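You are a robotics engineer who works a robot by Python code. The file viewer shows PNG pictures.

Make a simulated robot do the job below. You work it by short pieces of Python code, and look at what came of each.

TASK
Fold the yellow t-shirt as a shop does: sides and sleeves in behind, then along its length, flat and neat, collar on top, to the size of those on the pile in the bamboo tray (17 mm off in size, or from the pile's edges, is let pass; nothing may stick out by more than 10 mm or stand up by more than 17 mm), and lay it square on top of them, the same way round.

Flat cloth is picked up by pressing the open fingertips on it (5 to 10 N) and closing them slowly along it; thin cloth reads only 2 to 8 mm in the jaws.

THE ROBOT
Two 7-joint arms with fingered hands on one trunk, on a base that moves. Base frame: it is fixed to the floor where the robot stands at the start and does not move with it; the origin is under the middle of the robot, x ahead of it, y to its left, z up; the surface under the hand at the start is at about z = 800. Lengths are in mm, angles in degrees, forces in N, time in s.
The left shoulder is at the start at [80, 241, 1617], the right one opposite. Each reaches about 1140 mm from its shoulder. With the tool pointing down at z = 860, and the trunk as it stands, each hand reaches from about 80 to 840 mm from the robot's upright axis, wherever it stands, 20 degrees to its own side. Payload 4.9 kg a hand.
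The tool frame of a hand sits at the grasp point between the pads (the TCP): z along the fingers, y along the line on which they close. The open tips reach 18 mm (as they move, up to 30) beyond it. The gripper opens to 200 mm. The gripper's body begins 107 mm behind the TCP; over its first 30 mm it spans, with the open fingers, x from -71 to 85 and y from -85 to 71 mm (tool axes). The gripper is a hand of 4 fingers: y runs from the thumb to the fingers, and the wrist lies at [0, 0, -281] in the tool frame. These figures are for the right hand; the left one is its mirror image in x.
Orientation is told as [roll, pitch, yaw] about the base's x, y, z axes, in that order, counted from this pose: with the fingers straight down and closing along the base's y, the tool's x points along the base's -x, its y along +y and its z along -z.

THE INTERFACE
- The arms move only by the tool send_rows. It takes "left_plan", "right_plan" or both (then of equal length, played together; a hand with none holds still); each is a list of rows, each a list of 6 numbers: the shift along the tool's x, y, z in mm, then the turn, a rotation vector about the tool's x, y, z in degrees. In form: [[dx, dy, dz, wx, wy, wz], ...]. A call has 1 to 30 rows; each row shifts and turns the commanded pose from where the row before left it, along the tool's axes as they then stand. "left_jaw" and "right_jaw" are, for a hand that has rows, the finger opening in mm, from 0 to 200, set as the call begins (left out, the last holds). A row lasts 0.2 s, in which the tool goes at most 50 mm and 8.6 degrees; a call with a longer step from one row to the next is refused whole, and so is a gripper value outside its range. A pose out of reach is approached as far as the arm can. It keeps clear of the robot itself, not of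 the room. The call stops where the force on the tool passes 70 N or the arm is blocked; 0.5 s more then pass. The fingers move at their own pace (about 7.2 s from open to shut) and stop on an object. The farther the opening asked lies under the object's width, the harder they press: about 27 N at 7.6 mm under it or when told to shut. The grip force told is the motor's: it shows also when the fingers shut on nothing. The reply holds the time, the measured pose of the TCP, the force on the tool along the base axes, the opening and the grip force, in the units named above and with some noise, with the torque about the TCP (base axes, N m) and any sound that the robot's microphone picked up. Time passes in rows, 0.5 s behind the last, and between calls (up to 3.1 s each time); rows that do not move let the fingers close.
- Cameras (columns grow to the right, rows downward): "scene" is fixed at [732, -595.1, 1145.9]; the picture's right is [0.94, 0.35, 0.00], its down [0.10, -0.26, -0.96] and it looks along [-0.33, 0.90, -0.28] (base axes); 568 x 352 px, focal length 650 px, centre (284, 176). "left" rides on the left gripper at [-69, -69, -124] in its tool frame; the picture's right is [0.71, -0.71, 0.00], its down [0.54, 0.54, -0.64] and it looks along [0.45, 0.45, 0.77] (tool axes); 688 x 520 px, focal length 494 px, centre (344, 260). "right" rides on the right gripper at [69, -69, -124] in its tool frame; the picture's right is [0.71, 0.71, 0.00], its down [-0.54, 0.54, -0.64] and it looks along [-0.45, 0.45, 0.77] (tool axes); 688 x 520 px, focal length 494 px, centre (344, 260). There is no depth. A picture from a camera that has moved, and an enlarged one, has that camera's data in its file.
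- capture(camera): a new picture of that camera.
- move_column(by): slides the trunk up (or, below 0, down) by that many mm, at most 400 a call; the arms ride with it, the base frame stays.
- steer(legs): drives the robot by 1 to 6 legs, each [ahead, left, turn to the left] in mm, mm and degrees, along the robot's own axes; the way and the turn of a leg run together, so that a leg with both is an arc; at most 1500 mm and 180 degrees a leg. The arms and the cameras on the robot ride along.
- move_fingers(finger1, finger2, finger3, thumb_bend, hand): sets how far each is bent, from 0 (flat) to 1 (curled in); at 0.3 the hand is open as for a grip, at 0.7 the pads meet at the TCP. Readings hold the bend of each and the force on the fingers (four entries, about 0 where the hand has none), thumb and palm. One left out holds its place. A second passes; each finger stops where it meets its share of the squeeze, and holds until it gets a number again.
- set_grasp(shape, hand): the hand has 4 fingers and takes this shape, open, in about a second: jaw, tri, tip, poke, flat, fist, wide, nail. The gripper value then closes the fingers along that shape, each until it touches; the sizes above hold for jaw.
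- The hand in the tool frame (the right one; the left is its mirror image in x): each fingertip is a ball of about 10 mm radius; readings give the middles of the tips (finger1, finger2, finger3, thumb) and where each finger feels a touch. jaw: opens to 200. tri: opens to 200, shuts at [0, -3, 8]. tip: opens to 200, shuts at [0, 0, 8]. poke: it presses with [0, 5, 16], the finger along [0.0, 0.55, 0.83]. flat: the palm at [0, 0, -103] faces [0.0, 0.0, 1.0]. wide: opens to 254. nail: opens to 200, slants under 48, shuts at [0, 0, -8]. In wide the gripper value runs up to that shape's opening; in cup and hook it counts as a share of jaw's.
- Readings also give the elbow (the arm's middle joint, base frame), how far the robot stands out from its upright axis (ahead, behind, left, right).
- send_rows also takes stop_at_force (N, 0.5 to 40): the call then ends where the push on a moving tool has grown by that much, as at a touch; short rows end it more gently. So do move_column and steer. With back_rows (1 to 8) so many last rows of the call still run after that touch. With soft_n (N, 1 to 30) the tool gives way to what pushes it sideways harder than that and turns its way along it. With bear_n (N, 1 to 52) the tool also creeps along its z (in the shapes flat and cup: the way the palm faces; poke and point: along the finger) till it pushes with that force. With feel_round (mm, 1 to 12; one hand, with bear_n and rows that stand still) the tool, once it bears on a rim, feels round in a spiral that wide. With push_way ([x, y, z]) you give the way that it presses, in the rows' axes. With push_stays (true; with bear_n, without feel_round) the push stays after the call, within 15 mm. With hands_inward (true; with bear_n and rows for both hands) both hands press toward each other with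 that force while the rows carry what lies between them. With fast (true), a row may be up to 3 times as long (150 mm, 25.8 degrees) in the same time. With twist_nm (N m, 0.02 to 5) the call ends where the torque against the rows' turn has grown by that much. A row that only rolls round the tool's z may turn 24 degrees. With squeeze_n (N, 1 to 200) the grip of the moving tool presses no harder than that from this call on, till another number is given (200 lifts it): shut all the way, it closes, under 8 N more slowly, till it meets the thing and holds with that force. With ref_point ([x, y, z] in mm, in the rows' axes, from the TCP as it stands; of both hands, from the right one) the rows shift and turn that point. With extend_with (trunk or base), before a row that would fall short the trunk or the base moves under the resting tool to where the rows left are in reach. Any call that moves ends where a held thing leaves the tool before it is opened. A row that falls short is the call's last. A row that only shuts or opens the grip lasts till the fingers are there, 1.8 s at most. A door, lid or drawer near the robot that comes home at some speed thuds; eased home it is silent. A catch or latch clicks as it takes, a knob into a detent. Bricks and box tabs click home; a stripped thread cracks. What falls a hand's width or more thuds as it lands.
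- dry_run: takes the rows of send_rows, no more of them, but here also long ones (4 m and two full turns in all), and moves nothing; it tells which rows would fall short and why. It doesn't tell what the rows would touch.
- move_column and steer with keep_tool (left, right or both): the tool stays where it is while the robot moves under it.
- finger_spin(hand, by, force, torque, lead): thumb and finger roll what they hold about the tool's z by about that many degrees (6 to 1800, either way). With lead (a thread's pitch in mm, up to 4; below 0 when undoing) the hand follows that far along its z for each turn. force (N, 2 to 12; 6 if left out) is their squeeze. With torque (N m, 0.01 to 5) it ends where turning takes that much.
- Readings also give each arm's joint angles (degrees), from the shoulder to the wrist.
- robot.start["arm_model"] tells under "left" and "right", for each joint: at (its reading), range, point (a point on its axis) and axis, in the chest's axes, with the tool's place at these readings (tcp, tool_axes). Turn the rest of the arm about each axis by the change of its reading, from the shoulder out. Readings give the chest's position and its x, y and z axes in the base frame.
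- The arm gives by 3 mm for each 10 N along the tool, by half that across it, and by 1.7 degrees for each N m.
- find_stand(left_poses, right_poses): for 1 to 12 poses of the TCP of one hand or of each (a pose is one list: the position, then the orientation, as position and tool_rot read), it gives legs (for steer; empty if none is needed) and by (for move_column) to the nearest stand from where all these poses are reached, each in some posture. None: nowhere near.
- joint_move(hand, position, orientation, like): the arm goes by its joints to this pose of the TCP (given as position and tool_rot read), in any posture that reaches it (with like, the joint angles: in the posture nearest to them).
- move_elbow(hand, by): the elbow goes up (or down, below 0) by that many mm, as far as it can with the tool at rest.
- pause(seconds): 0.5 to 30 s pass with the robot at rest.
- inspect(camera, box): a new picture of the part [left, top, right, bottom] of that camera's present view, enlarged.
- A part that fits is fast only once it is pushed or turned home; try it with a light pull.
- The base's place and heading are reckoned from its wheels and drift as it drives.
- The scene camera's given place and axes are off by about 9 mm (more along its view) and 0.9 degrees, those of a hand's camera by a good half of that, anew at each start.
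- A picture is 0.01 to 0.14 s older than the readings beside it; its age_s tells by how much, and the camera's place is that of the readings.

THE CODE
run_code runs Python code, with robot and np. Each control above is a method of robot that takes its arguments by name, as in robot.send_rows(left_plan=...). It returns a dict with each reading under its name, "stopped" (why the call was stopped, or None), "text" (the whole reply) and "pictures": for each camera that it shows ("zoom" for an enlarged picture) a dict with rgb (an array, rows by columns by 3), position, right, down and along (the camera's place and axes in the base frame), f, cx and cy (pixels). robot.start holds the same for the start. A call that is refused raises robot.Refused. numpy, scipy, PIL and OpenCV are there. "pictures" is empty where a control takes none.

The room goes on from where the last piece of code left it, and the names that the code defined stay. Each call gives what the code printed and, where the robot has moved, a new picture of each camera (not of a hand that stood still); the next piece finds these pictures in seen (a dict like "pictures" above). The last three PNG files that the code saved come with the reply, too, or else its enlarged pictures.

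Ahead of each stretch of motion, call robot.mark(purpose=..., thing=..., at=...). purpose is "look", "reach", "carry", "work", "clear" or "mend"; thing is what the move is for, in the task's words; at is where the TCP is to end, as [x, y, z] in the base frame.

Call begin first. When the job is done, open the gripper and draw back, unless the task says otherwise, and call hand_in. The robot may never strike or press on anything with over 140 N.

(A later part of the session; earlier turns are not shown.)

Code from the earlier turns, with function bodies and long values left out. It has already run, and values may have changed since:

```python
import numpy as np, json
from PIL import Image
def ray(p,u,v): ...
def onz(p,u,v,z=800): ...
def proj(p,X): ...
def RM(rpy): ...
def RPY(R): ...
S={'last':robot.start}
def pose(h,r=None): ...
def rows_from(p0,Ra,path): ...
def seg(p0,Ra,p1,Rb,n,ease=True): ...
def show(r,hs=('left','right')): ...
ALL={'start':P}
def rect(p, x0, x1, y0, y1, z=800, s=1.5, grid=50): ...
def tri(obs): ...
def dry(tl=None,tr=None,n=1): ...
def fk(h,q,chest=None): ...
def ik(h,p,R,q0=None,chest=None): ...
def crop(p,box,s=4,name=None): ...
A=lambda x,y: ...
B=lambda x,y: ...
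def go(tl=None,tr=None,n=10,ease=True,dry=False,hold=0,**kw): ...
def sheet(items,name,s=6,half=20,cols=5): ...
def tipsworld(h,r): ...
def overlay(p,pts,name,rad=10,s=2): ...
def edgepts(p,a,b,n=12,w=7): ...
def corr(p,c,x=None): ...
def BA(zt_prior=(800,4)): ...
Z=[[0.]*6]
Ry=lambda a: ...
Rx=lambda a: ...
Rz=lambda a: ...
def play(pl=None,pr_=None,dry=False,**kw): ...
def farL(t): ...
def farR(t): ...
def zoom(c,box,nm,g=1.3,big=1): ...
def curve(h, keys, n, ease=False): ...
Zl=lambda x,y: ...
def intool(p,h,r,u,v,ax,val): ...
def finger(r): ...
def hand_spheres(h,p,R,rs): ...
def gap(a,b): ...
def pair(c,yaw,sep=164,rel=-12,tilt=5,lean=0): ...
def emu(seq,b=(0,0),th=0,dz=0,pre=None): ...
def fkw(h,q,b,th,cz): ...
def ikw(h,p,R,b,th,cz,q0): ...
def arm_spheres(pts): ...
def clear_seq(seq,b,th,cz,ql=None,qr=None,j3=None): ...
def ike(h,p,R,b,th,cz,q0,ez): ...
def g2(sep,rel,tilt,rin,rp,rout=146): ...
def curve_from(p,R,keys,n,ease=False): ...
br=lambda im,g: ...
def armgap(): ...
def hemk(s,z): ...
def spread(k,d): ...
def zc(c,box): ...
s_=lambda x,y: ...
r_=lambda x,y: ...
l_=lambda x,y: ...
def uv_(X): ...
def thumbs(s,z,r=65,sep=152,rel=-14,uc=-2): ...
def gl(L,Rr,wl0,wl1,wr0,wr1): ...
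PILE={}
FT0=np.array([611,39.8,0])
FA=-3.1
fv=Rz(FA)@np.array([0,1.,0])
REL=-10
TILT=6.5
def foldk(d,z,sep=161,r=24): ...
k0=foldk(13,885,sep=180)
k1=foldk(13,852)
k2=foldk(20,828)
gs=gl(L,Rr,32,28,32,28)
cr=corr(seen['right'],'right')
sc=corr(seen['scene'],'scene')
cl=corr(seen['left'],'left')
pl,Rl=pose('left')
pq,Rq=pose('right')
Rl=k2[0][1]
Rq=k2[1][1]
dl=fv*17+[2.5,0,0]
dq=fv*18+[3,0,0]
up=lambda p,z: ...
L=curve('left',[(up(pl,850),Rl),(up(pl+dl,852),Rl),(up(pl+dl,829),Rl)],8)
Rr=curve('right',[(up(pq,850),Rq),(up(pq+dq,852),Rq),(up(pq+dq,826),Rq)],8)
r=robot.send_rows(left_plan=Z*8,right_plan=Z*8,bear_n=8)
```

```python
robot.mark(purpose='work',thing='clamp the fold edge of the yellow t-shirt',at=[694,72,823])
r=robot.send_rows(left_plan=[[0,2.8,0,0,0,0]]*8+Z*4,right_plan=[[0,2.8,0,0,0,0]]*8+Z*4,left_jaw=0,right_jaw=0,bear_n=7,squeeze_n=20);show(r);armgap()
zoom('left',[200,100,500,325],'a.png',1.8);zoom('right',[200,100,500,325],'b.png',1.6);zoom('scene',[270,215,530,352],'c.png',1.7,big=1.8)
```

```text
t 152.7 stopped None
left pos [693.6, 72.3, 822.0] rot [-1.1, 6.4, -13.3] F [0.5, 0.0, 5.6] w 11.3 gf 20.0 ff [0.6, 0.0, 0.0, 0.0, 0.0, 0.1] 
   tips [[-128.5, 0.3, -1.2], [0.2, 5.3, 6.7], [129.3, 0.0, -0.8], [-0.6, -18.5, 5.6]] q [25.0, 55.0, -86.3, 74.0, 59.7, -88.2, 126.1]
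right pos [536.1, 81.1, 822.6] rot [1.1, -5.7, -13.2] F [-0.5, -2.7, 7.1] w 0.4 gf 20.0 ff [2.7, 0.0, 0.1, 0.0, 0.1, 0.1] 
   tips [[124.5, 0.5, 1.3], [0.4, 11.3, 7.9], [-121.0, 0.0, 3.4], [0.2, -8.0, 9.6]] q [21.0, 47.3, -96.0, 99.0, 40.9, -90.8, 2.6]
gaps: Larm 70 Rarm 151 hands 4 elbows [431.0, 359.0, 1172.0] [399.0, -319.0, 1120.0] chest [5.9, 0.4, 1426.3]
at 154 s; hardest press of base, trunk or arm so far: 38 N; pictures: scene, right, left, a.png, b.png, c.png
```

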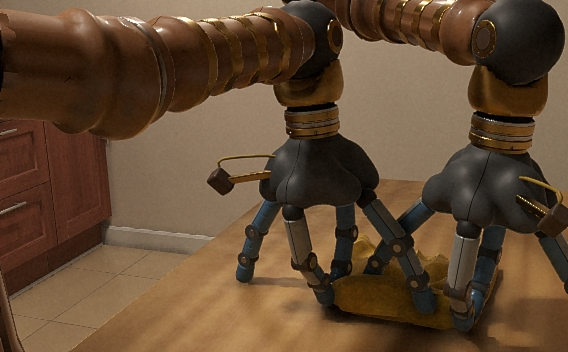

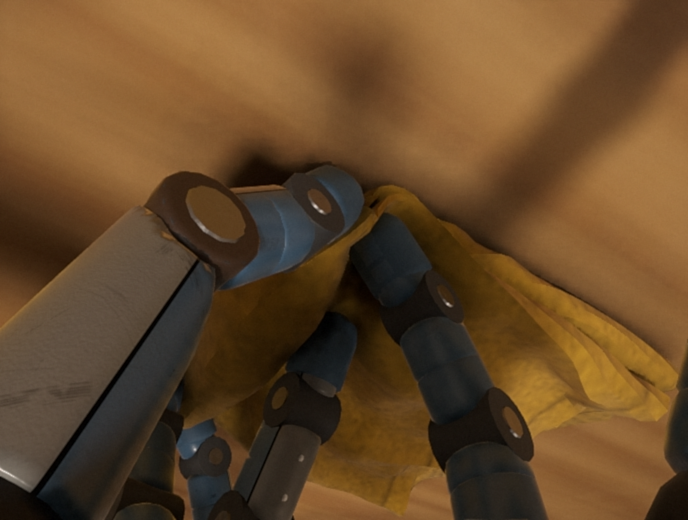

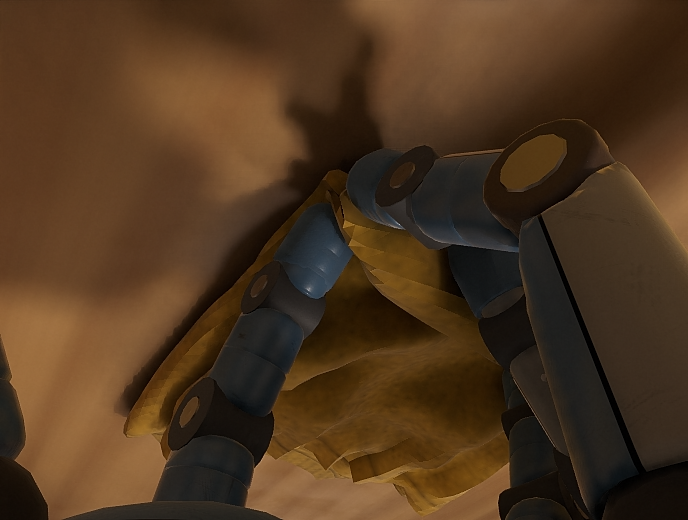

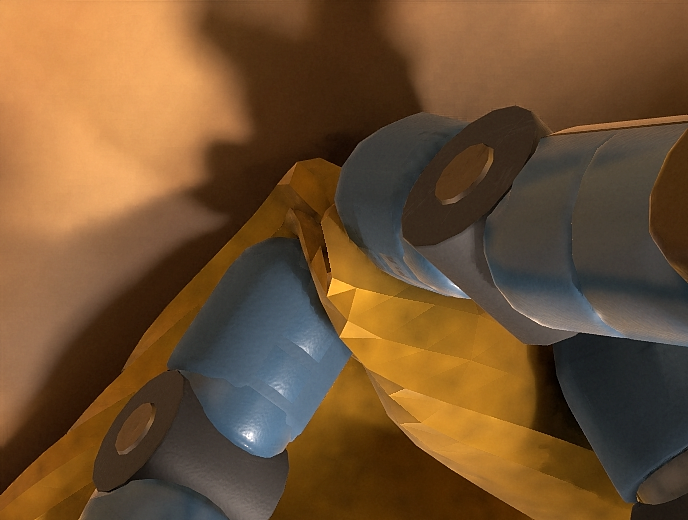

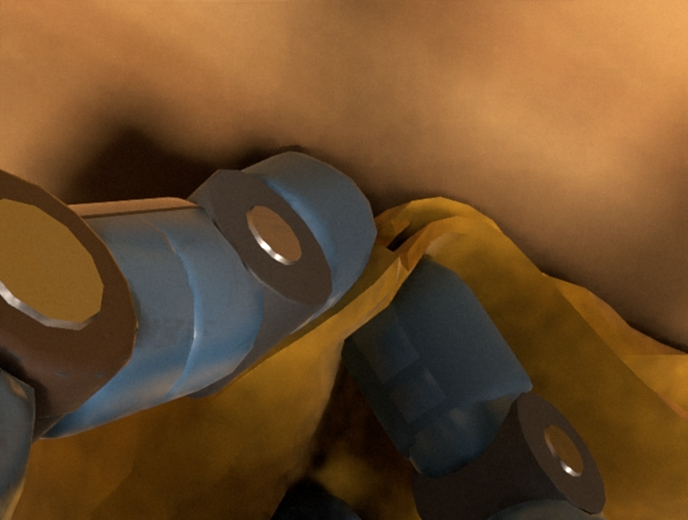

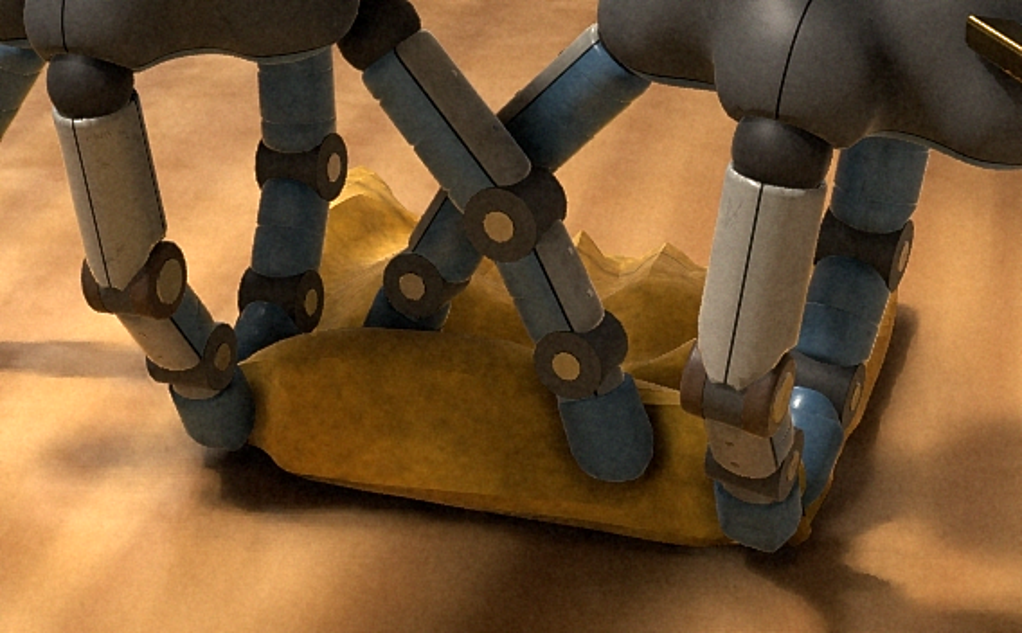

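```python
pl,Rl=pose('left');pq,Rq=pose('right');Rl=k2[0][1];Rq=k2[1][1]
robot.mark(purpose='carry',thing='folded yellow t-shirt',at=[810,-430,870])
L=curve('left',[(pl+[1.5,12,60],Rl),(pl+[2,20,150],Rl)],12,True);Rr=curve('right',[(pq+[-0.5,12,60],Rq),(pq+[-1,20,150],Rq)],12,True)
r=play(L,Rr);armgap()
zoom('scene',[250,130,540,352],'c.png',1.7,big=1.8)
```

```text
t 156.6 stopped None
left pos [695.5, 92.9, 970.4] rot [-1.1, 6.4, -13.3] F [-0.4, -1.4, 0.1] w 10.5 gf 9.0 ff [0.0, 0.0, 0.0, 0.0, 0.0, 0.0] 
   tips [[-115.0, 0.2, 7.8], [0.2, 5.3, 6.7], [115.8, 0.0, 7.1], [-1.0, -18.8, 7.5]] q [29.4, 62.4, -80.9, 87.1, 66.6, -100.6, 131.3]
right pos [534.0, 101.8, 970.6] rot [1.2, -6.8, -13.3] F [-1.8, 0.4, -1.7] w 0.0 gf 8.7 ff [0.0, 0.1, 0.0, 0.0, 0.0, 0.0] 
   tips [[114.5, 0.1, 7.3], [-0.3, 13.0, 8.3], [-116.0, 0.2, 5.9], [0.2, -8.0, 9.6]] q [16.0, 57.4, -87.9, 109.3, 52.1, -102.1, 11.1]
gaps: Larm 83 Rarm 161 hands 5 elbows [448.0, 401.0, 1225.0] [454.0, -305.0, 1187.0] chest [7.2, 0.9, 1426.3]
at 157 s; hardest press of base, trunk or arm so far: 38 N; pictures: scene, right, left, c.png
```

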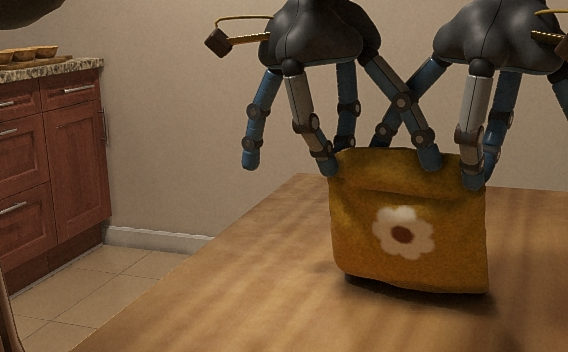

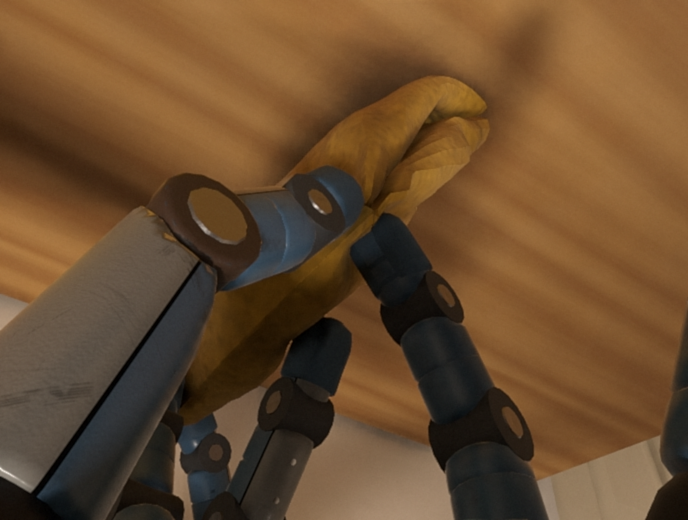

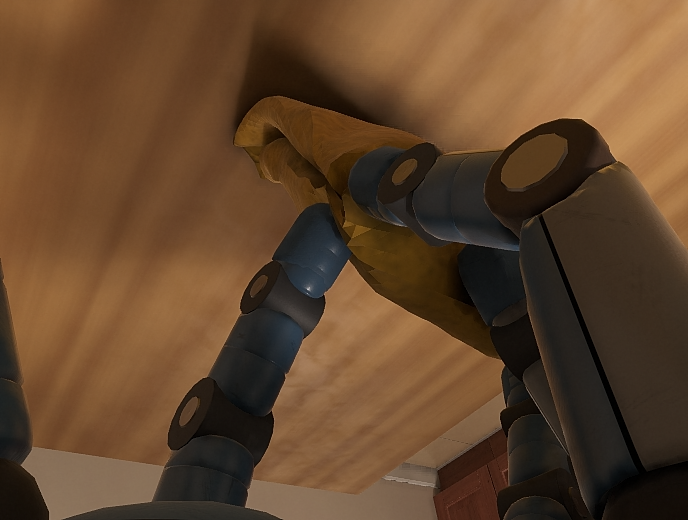

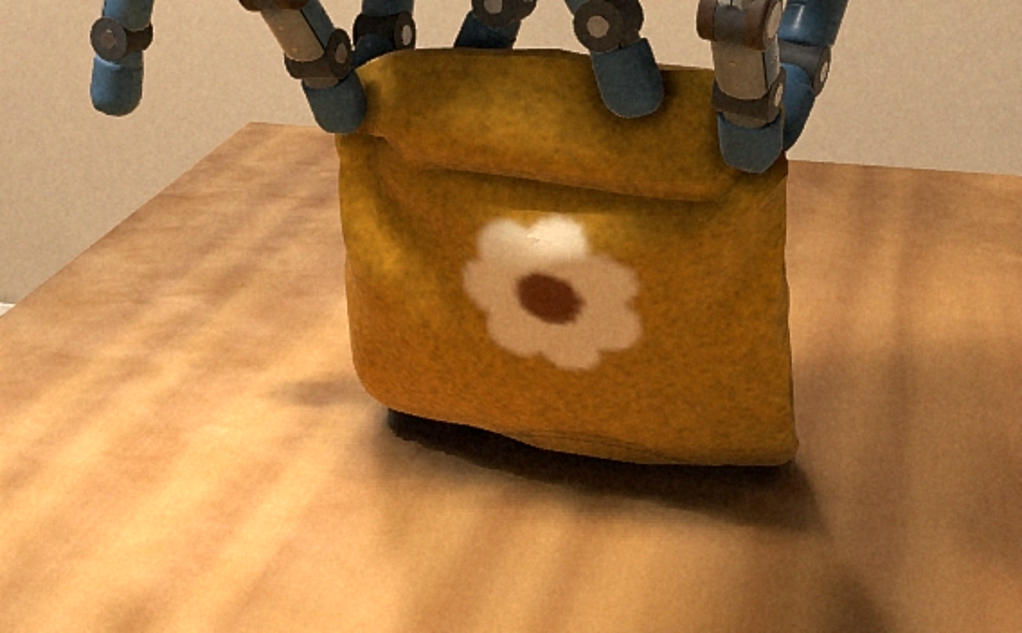

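```python
r=robot.move_column(by=90);show(r);armgap()
ALL['hang']=dict(seen) if False else None
zs=corr(zoom('scene',[250,60,540,300],'c.png',1.7,big=1.9),'scene')
zoom('left',[170,40,500,290],'a.png',1.8,big=1.2);zoom('right',[220,40,550,290],'b.png',1.6,big=1.2)
```

```text
t 158.5 stopped None
left pos [696.0, 93.0, 1059.4] rot [-1.1, 6.4, -13.3] F [-0.5, 0.1, 0.4] w 10.5 gf 9.1 ff [0.1, 0.0, 0.1, 0.0, 0.1, 0.0] 
   tips [[-115.0, 0.2, 7.8], [0.2, 5.3, 6.7], [115.8, 0.0, 7.1], [-1.0, -18.8, 7.5]] q [29.4, 62.2, -81.0, 86.9, 66.5, -100.5, 131.2]
right pos [534.1, 101.8, 1059.7] rot [1.2, -6.7, -13.3] F [-1.1, 1.7, 1.3] w 0.0 gf 8.7 ff [0.0, 0.0, 0.0, 0.0, 0.0, 0.1] 
   tips [[114.5, 0.1, 7.3], [-0.3, 13.0, 8.3], [-116.0, 0.2, 5.9], [0.2, -8.0, 9.6]] q [16.0, 57.2, -87.9, 109.2, 51.9, -102.1, 11.0]
gaps: Larm 83 Rarm 161 hands 5 elbows [447.0, 401.0, 1315.0] [453.0, -305.0, 1277.0] chest [7.6, 1.0, 1517.3]
at 159 s; hardest press of base, trunk or arm so far: 38 N; pictures: scene, right, left, c.png, a.png, b.png
```

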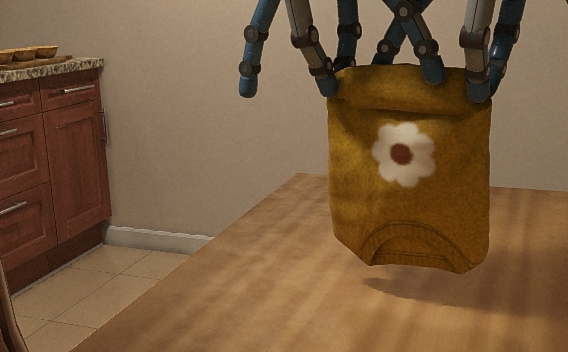

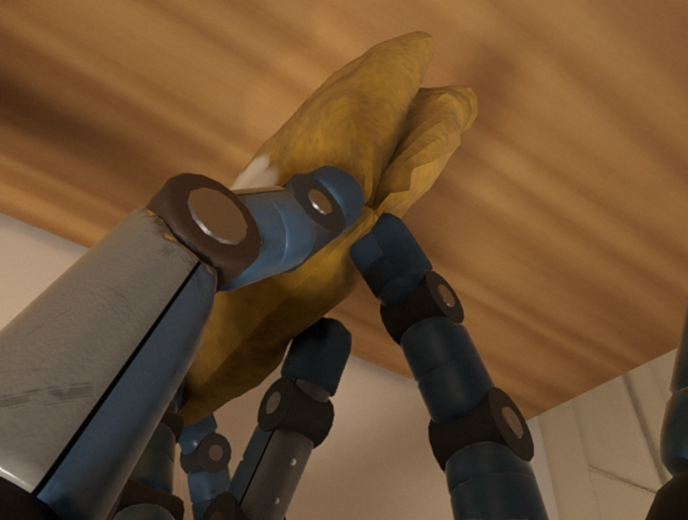

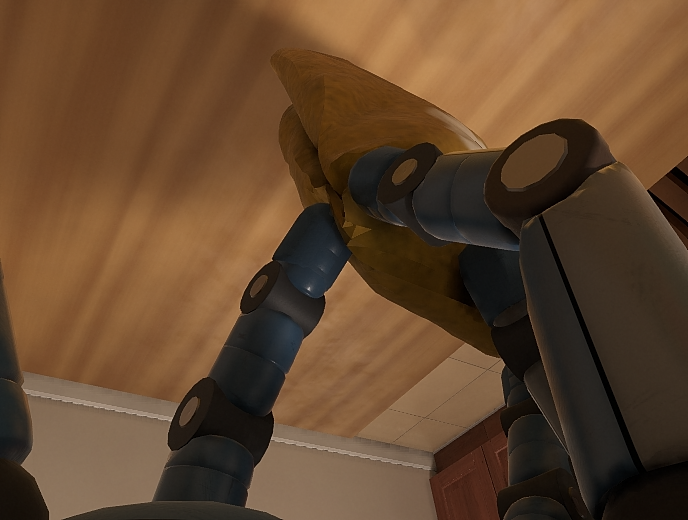

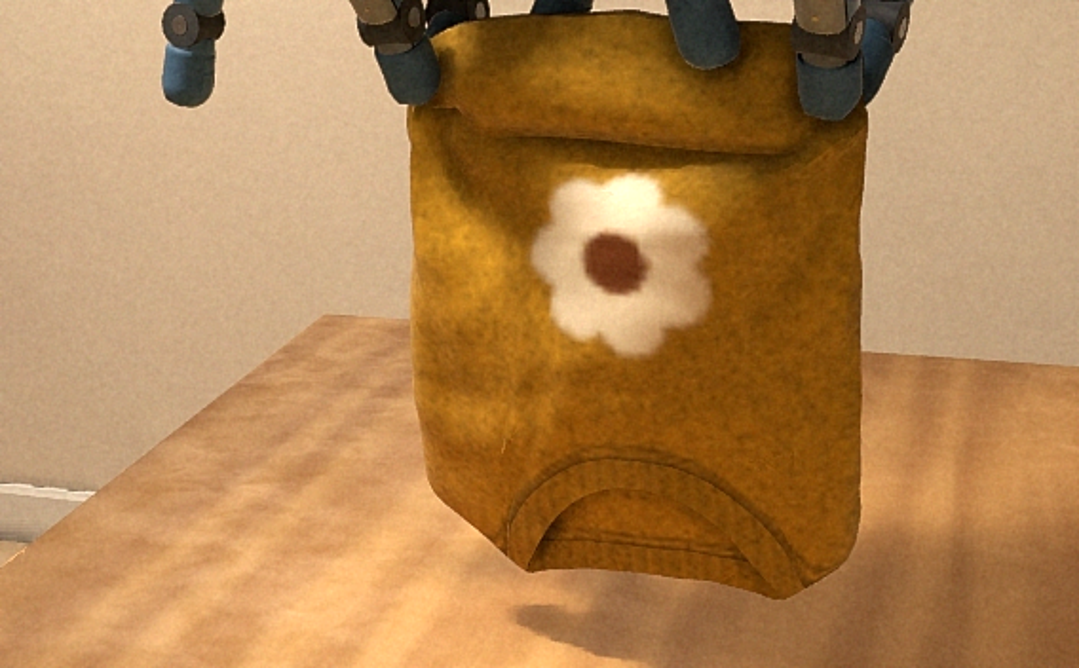

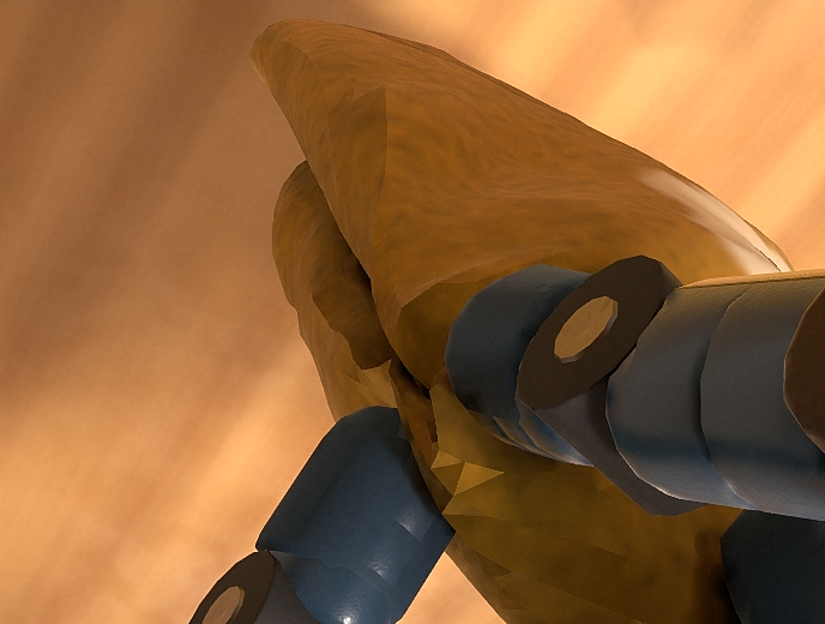

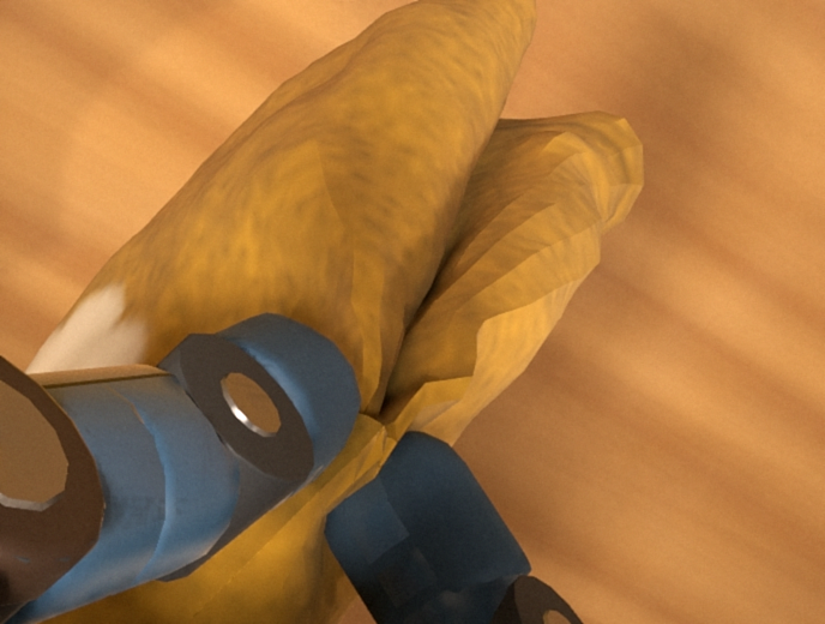

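```python
ALL['hang']=dict(seen)
cr=corr(seen['right'],'right');sc=corr(seen['scene'],'scene');cl=corr(seen['left'],'left')
def onplane(o,yaw=-4,c=(615,88)):
    p,d=ray(*o);n=Rz(yaw)@np.array([0,1.,0]);t=((np.array([c[0],c[1],0])-p)@n)/(d@n);return (p+d*t).round(0)
q_=lambda x,y:(zs,x/1.9,y/1.9)
for n,xy in dict(tipN=(528,571),tipF=(782,599),shN=(432,487),shF=(852,556),neck=(650,577),flower=(615,264),lip=(640,147),crest=(620,12),topN=(408,110),topF=(868,110),midN=(412,300),midF=(860,340)).items(): print(n,onplane(q_(*xy)))
print('shF',tri([(cl,274,54),q_(855,545)]),'shN',tri([(cr,428,34),q_(428,475)]))
for h in ('left','right'): print(h,[t.round(0).tolist() for t in tipsworld(h,S['last'])])
print(S['last']['robot x, y, heading'])
```

```text
tipN [582.  90. 849.]
tipF [685.  83. 854.]
shN [540.  93. 880.]
shF [709.  81. 876.]
neck [633.  87. 855.]
flower [614.  88. 982.]
lip [ 622.   88. 1029.]
crest [ 613.   88. 1079.]
topN [ 529.   94. 1038.]
topF [ 704.   82. 1047.]
midN [531.  94. 960.]
midF [707.  82. 961.]
shF (array([708.9, 117.1, 866.6]), [0.3, 0.3]) shN (array([525.7, 136.3, 868.5]), [0.8, 0.8])
left [[806.0, 67.0, 1039.0], [696.0, 98.0, 1053.0], [583.0, 120.0, 1065.0], [692.0, 75.0, 1052.0]]
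right [[424.0, 128.0, 1039.0], [538.0, 114.0, 1052.0], [647.0, 75.0, 1067.0], [533.0, 94.0, 1050.0]]
[1.3, 1.4, 0.0]
at 159 s; hardest press of base, trunk or arm so far: 38 N; pictures: none, as the robot has not moved
```

```python
PY=4.9
def layk(y,z,lean=25,dx=0,yaw=PY,sep=162): 
    x=724+(-450-y)*0.032+dx
    return pair([x,y,z],yaw,sep=sep,rel=REL,tilt=TILT,lean=-lean)
print((layk(-450,870)[0][1]@[0,0,1]).round(2))
def emu2(seq,b,th,dz):
    # the arms ride with the base, so the first row starts from the present posture
    emu(seq,b,th,dz)
    ql=np.array(S['last']['left_joint angles']);qr=np.array(S['last']['right_joint angles']);cz=S['last']['chest position'][2]+dz;o=[]
    for a,c in seq:
        ql,e1=ikw('left',*a,b,th,cz,ql);qr,e2=ikw('right',*c,b,th,cz,qr)
        pl=fkw('left',ql,b,th,cz)[2];pq=fkw('right',qr,b,th,cz)[2]
        o.append((round(gap(arm_spheres(pl),np.r_[hand_spheres('right',*c,[116,10,116,10]),arm_spheres(pq)])),int(ql[3]),int(qr[3]),int(ql[6]),e1,e2))
    print('   ',o)
for b,th in (((-15,-120),-50),((-10,-150),-48)):
  for dz in (0,-50):
    c0=Rz(th)@np.array([615,97.4,0])+[b[0],b[1],1075+dz]
    sq=[pair(c0,-3.1+th,162,REL,TILT),pair((c0+[731,-685,1075+dz])/2,(-3.1+th+PY)/2,162,REL,TILT,-12),layk(-685,1075+dz),layk(-685,1025),layk(-620,1000),layk(-540,930),layk(-450,868)]
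    emu2(sq,b,th,dz)
```

```text
[-0.08 -0.43 -0.9 ]
((-15, -120), -50, 0) every row is in reach
    [(86, 86, 109, 131, np.float64(0.0), np.float64(0.0)), (96, 62, 82, 132, np.float64(0.0), np.float64(0.0)), (118, 42, 49, 139, np.float64(0.0), np.float64(0.0)), (114, 34, 43, 134, np.float64(0.0), np.float64(0.0)), (121, 51, 48, 138, np.float64(0.0), np.float64(0.0)), (121, 57, 44, 134, np.float64(0.0), np.float64(0.0)), (100, 61, 33, 128, np.float64(0.0), np.float64(0.0))]
((-15, -120), -50, -50) every row is in reach
    [(86, 86, 109, 131, np.float64(0.0), np.float64(0.0)), (96, 62, 82, 132, np.float64(0.0), np.float64(0.0)), (118, 42, 49, 139, np.float64(0.0), np.float64(0.0)), (118, 42, 49, 139, np.float64(0.0), np.float64(0.0)), (127, 56, 54, 142, np.float64(0.0), np.float64(0.0)), (122, 63, 52, 138, np.float64(0.0), np.float64(0.0)), (108, 68, 45, 132, np.float64(0.0), np.float64(0.0))]
((-10, -150), -48, 0) every row is in reach
    [(86, 86, 109, 131, np.float64(0.0), np.float64(0.0)), (93, 65, 84, 133, np.float64(0.0), np.float64(0.0)), (122, 48, 57, 141, np.float64(0.0), np.float64(0.0)), (116, 43, 52, 137, np.float64(0.0), np.float64(0.0)), (112, 56, 55, 139, np.float64(0.0), np.float64(0.0)), (111, 61, 50, 134, np.float64(0.0), np.float64(0.0)), (102, 64, 39, 127, np.float64(0.0), np.float64(0.0))]
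((-10, -150), -48, -50) every row is in reach
    [(86, 86, 109, 131, np.float64(0.0), np.float64(0.0)), (93, 65, 84, 133, np.float64(0.0), np.float64(0.0)), (122, 48, 57, 141, np.float64(0.0), np.float64(0.0)), (122, 48, 57, 141, np.float64(0.0), np.float64(0.0)), (122, 61, 60, 143, np.float64(0.0), np.float64(0.0)), (116, 67, 57, 139, np.float64(0.0), np.float64(0.0)), (102, 71, 50, 132, np.float64(0.0), np.float64(0.0))]
at 159 s; hardest press of base, trunk or arm so far: 38 N; pictures: scene
```

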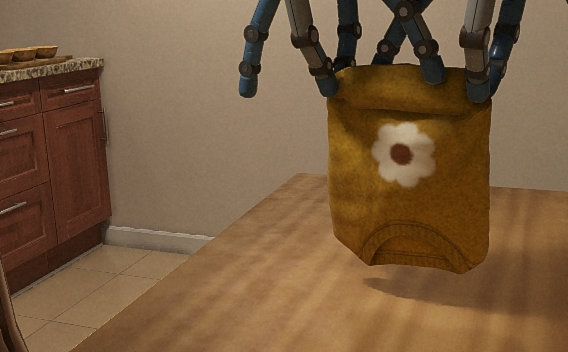

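```python
robot.mark(purpose='carry',thing='folded yellow t-shirt to the bamboo tray',at=[810,-685,1060])
r=robot.steer(legs=[[0,0,-48],[105,-108,0]],stop_at_force=20);show(r);print(r['robot x, y, heading'],r['stands out'],r['chest position'],r['chest axes']);print(r['text'][-200:])
```

```text
t 169.7 stopped None
left pos [522.9, -609.1, 1059.9] rot [-1.1, 6.4, -61.4] F [-1.4, -0.6, 0.1] w 10.5 gf 8.8 ff [0.0, 0.0, 0.1, 0.1, 0.0, 0.1] 
   tips [[-115.0, 0.2, 7.8], [2.8, 5.1, 6.1], [115.8, 0.0, 7.1], [-1.0, -18.8, 7.5]] q [29.5, 62.3, -81.0, 87.1, 66.5, -100.6, 131.3]
right pos [421.3, -482.8, 1060.2] rot [1.2, -6.7, -61.4] F [-1.2, 0.0, -1.1] w 0.0 gf 9.0 ff [0.0, 0.1, 0.1, 0.0, 0.0, 0.0] 
   tips [[114.5, 0.1, 7.3], [2.2, 13.3, 8.2], [-116.0, 0.2, 5.9], [0.2, -8.0, 9.6]] q [16.0, 57.2, -87.9, 109.3, 51.9, -102.2, 11.1]
[-13.8, -152.7, -48.3] [820.0, 300.0, 490.0, 370.0] [-4.7, -158.5, 1517.3] [[0.6674, -0.7447, -0.0055], [0.7447, 0.6674, -0.0006], [0.0041, -0.0037, 1.0]]
300.0, 490.0, 370.0]
chest position: [-4.7, -158.5, 1517.3]
chest axes: [[0.6674, -0.7447, -0.0055], [0.7447, 0.6674, -0.0006], [0.0041, -0.0037, 1.0]]
hardest press of base, trunk or arm so far: 38 N
at 170 s; hardest press of base, trunk or arm so far: 38 N; pictures: scene, right, left
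```

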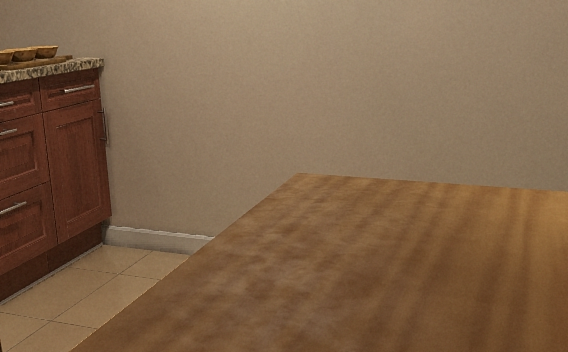

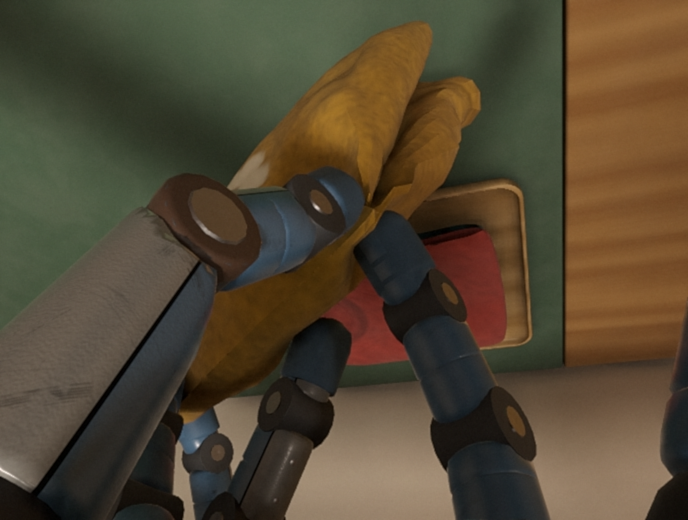

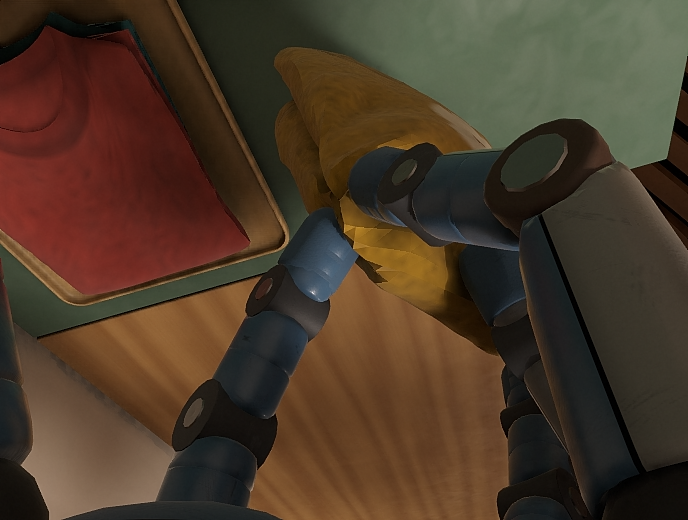

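```python
ALL['d1']=dict(seen)
cr=corr(seen['right'],'right');cl=corr(seen['left'],'left')
rect(cl,590,870,-700,-380,z=838,s=3.2,grid=20).save('a.png')
rect(cr,590,870,-700,-380,z=838,s=3.2,grid=20).save('b.png')
print('tip near',onz(cl,47,26,835).round(1),PILE['collar tip near']);print('fold near',onz(cl,250,243,837).round(1),onz(cr,487,231,837).round(1),tri([(cl,250,243),(cr,487,231)]),PILE['fold near corner'])
print('shoulder near',onz(cl,127,30,838).round(1),PILE['shoulder near']);print('fold far',onz(cl,88,294,836).round(1),onz(cr,505,341,836).round(1))
o,res=edgepts(cr,(566,10),(565,355));X=np.array([onz(cr,*u,798.3) for u in o]);print(X[[0,-1]].round(1),np.degrees(np.arctan2(*(X[-1]-X[0])[[1,0]])))
o,res=edgepts(cl,(50,336),(250,281));X=np.array([onz(cl,*u,798.3) for u in o]);print(X[[0,-1]].round(1),np.degrees(np.arctan2(*(X[0]-X[-1])[[1,0]])))
print('before: y=',-361+0.3*np.pi/180*np.array([600,900]))
```

```text
tip near [ 682.8 -650.9  835. ] [ 683.  -645.4  834.9]
fold near [ 637.4 -440.3  837. ] [ 636.5 -433.1  837. ] (array([ 641.3, -433.5,  830.1]), [1.4, 1.4]) [ 635.2 -434.7  837.1]
shoulder near [ 636.7 -634.5  838. ] [ 640.1 -618.5  840. ]
fold far [ 806.9 -433.9  836. ] [ 810.  -429.4  836. ]
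[[ 476.1 -362.5  798.3]
 [ 909.3 -356.5  798.3]] 0.7902356107353855
[[ 918.4 -363.2  798.3]
 [ 674.1 -361.1  798.3]] -0.48798846222278797
before: y= [-357.85840735 -356.28761102]
at 170 s; hardest press of base, trunk or arm so far: 38 N; pictures: a.png, b.png
```

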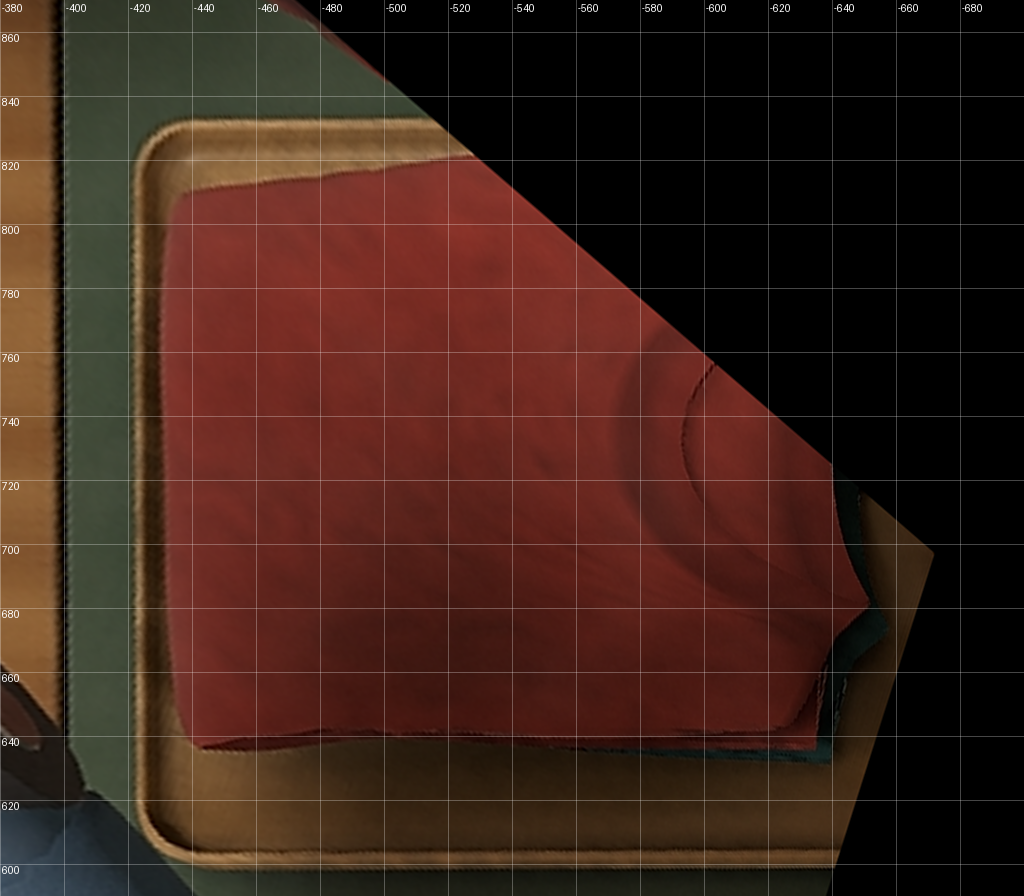

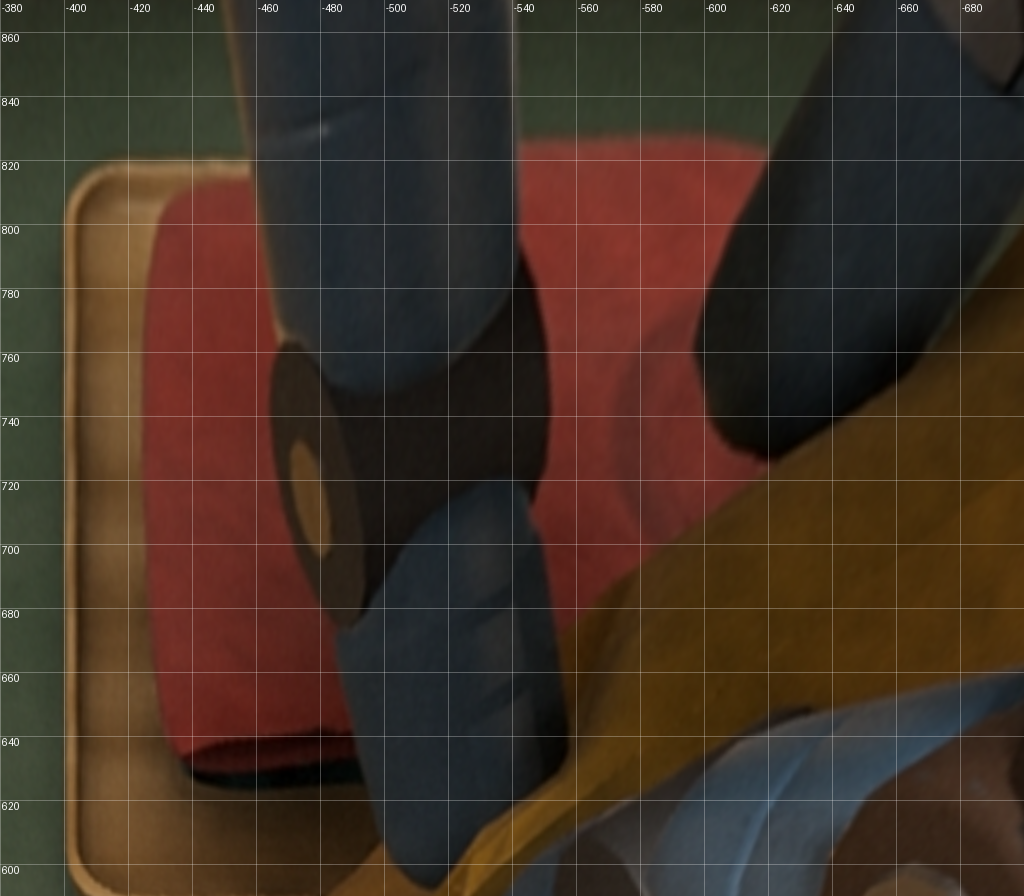

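```python
import inspect as _i
P={}
for c in ['left','right','scene']:
    P[c]=robot.capture(camera=c)['pictures'][c]
    Image.fromarray(P[c]['rgb']).save(c+'_now.png')
print(PILE)
```

```text
{'fold near corner': array([ 635.2, -434.7,  837.1]), 'collar tip near': array([ 683. , -645.4,  834.9]), 'collar tip far': array([ 782.6, -643. ,  834.5]), 'shoulder near': array([ 640.1, -618.5,  840. ]), 'shoulder far': array([ 820.4, -618.9,  839.4]), 'front collar low': array([ 719.6, -568.2,  844.3]), 'neck back': array([ 722.8, -621.3,  840.4])}
at 170 s; hardest press of base, trunk or arm so far: 38 N; pictures: left_now.png, right_now.png, scene_now.png
```

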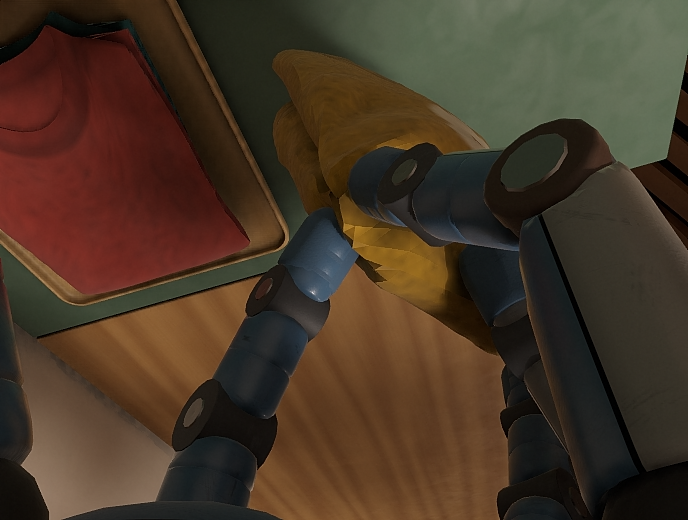

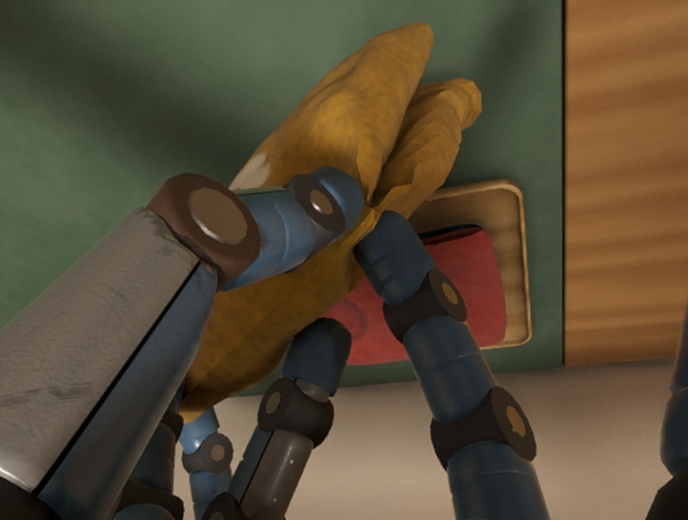

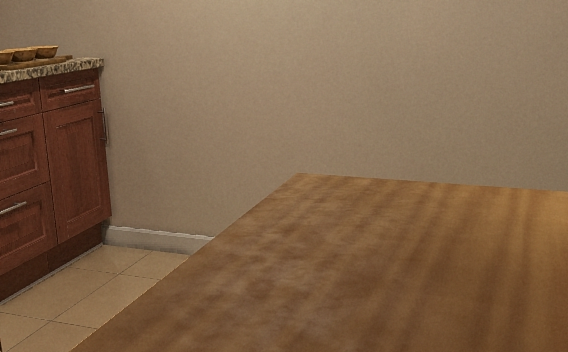

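```python
def pairpath(keys,n,ease=True):
    # keys: rows of [x,y,z,yaw,sep,lean]
    K=np.array(keys,float);t=np.arange(len(K))
    from scipy.interpolate import PchipInterpolator
    f=PchipInterpolator(t,K) if len(K)>2 else (lambda s:K[0]+(K[1]-K[0])*s)
    L=[];Rr=[]
    for i in range(1,n+1):
        s=i/n
        if ease: s=0.4*s+0.6*(3*s*s-2*s**3)
        k=f(s*t[-1]);a,b=pair(k[:3],k[3],sep=k[4],rel=REL,tilt=TILT,lean=-k[5]);L.append(a);Rr.append(b)
    return L,Rr
c0=(pose('left')[0]+pose('right')[0])/2
k0=[*c0,-51.3,162,0]
k1=[731.5,-685,1075,PY,162,25]
km=[(a+b)/2 for a,b in zip(k0,k1)];km[2]=1082
L,Rr=pairpath([k0,km,k1],22)
print([ (np.round(l[0]),np.round(r_[0])) for l,r_ in zip(L,Rr)][::3])
print(gl(L,Rr,10,10,0,0))
print(np.round(rows_from(*pose('left'),L),1)[:3],np.round(rows_from(*pose('right'),Rr),1)[:3])
robot.mark(purpose='carry',thing='folded yellow t-shirt',at=[731,-685,1075])
r=play(L,Rr)
armgap()
```

```text
[(array([ 530., -611., 1062.]), array([ 426., -487., 1062.])), (array([ 563., -620., 1069.]), array([ 447., -507., 1069.])), (array([ 608., -631., 1077.]), array([ 477., -536., 1077.])), (array([ 659., -643., 1082.]), array([ 514., -571., 1082.])), (array([ 710., -655., 1082.]), array([ 555., -609., 1082.])), (array([ 755., -665., 1081.]), array([ 594., -644., 1081.])), (array([ 790., -673., 1078.]), array([ 628., -673., 1078.])), (array([ 812., -678., 1075.]), array([ 651., -692., 1075.]))]
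[0, 0, 0, 0, 0, 0, 0, 0, 0, 0, 0, 0, 0, 0, 0, 0, 0, 0, 0, 0, 0, 0]
[[-4.8  5.  -2.4  0.7 -0.1 -1.2]
 [-6.4  6.6 -2.9  0.9 -0.2 -1.5]
 [-7.9  7.7 -3.6  1.1 -0.2 -1.8]] [[-5.8  2.  -0.7  0.5  0.2 -1.3]
 [-7.7  2.2 -1.1  0.5 -0.1 -1.7]
 [-9.5  2.4 -1.3  0.6 -0.2 -2. ]]
t 175.6 stopped None
left pos [811.6, -677.8, 1075.3] rot [-25.6, 1.5, -6.8] F [-0.7, -2.2, -1.0] w 9.9 gf 8.6 ff [0.0, 0.1, 0.0, 0.0, 0.1, 0.0] 
   tips [[-115.0, 0.2, 7.8], [0.0, 4.1, 6.6], [115.8, 0.0, 7.1], [0.3, -20.3, 7.0]] q [30.9, 62.5, -60.1, 53.2, 66.6, -74.2, 143.1]
right pos [651.1, -691.5, 1074.9] rot [-24.1, -10.1, -1.7] F [0.6, 3.6, -1.0] w 0.0 gf 9.0 ff [0.1, 0.0, 0.1, 0.0, 0.0, 0.1] 
   tips [[116.6, 0.3, 7.4], [-0.2, 12.6, 8.3], [-115.1, -0.1, 6.6], [0.2, -8.0, 9.6]] q [-3.7, 75.9, -92.6, 59.6, 52.4, -80.1, -65.1]
gaps: Larm 127 Rarm 320 hands 5 elbows [599.0, -206.0, 1329.0] [202.0, -647.0, 1406.0] chest [-2.7, -157.8, 1516.8]
at 176 s; hardest press of base, trunk or arm so far: 38 N; pictures: scene, right, left
```

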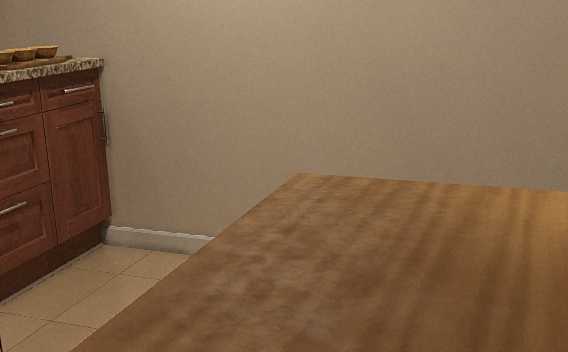

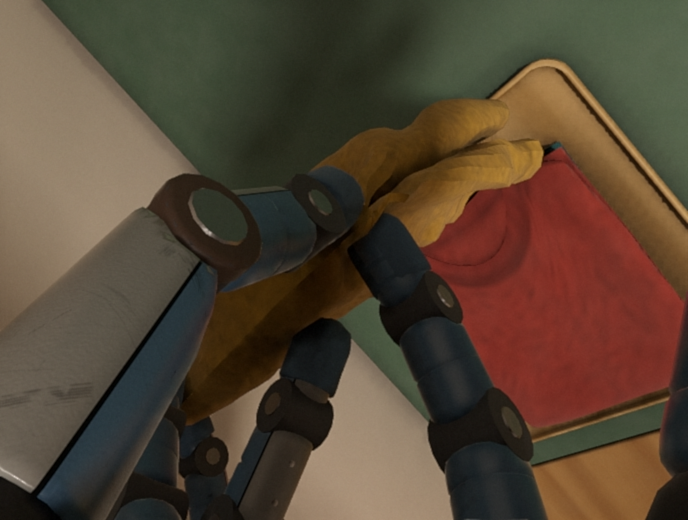

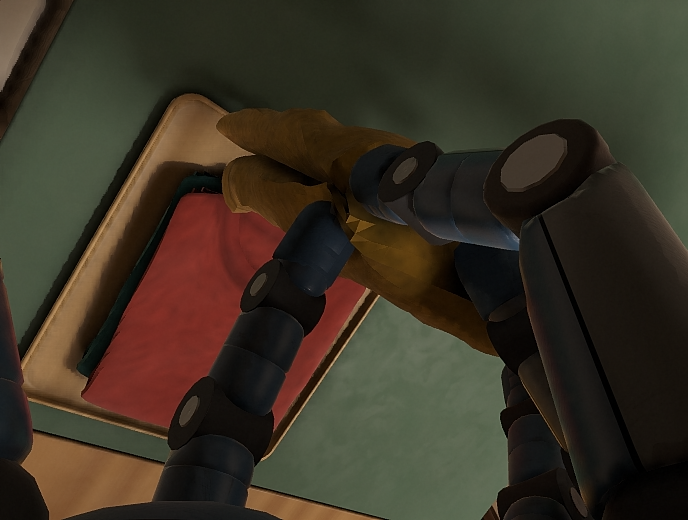

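```python
A={c:corr(seen[c],c) for c in ['left','right']}
for c in A: print(c,np.round(A[c]['position']))
for nm,c,u,v in [('R shoulder','right',507,112),('R hem','right',541,152),('L shoulder','left',217,123),('L hem a','left',226,168),('L hem b','left',229,205)]:
    print(nm,[np.round(onz(A[c],u,v,z)) for z in (900,882,865)])
for nm,c,u,v in [('pile near shoulder','right',562,150),('pile far shoulder','left',183,195),('pile far fold','left',82,398)]:
    print(nm,np.round(onz(A[c],u,v,840)))
zl=zoom('left',[150,60,430,300],'zl.png',1.8)
zr=zoom('right',[320,40,600,280],'zr.png',1.5)
a=rect(A['left'],580,900,-780,-380,z=840,s=2);b=rect(A['right'],580,900,-780,-380,z=840,s=2)
im=Image.new('RGB',(a.width*2,a.height));im.paste(br(a,1.6),(0,0));im.paste(br(b,1.4),(a.width,0));im.save('top.png')
```

```text
left [ 882. -696. 1216.]
right [ 561. -700. 1201.]
R shoulder [array([ 634., -679.,  900.]), array([ 638., -677.,  882.]), array([ 643., -676.,  865.])]
R hem [array([ 634., -648.,  900.]), array([ 638., -645.,  882.]), array([ 642., -642.,  865.])]
L shoulder [array([ 838., -682.,  900.]), array([ 835., -681.,  882.]), array([ 833., -680.,  865.])]
L hem a [array([ 819., -661.,  900.]), array([ 816., -659.,  882.]), array([ 812., -657.,  865.])]
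L hem b [array([ 805., -641.,  900.]), array([ 801., -638.,  882.]), array([ 797., -635.,  865.])]
pile near shoulder [ 637. -631.  840.]
pile far shoulder [ 824. -621.  840.]
pile far fold [ 809. -435.  840.]
at 176 s; hardest press of base, trunk or arm so far: 38 N; pictures: zl.png, zr.png, top.png
```

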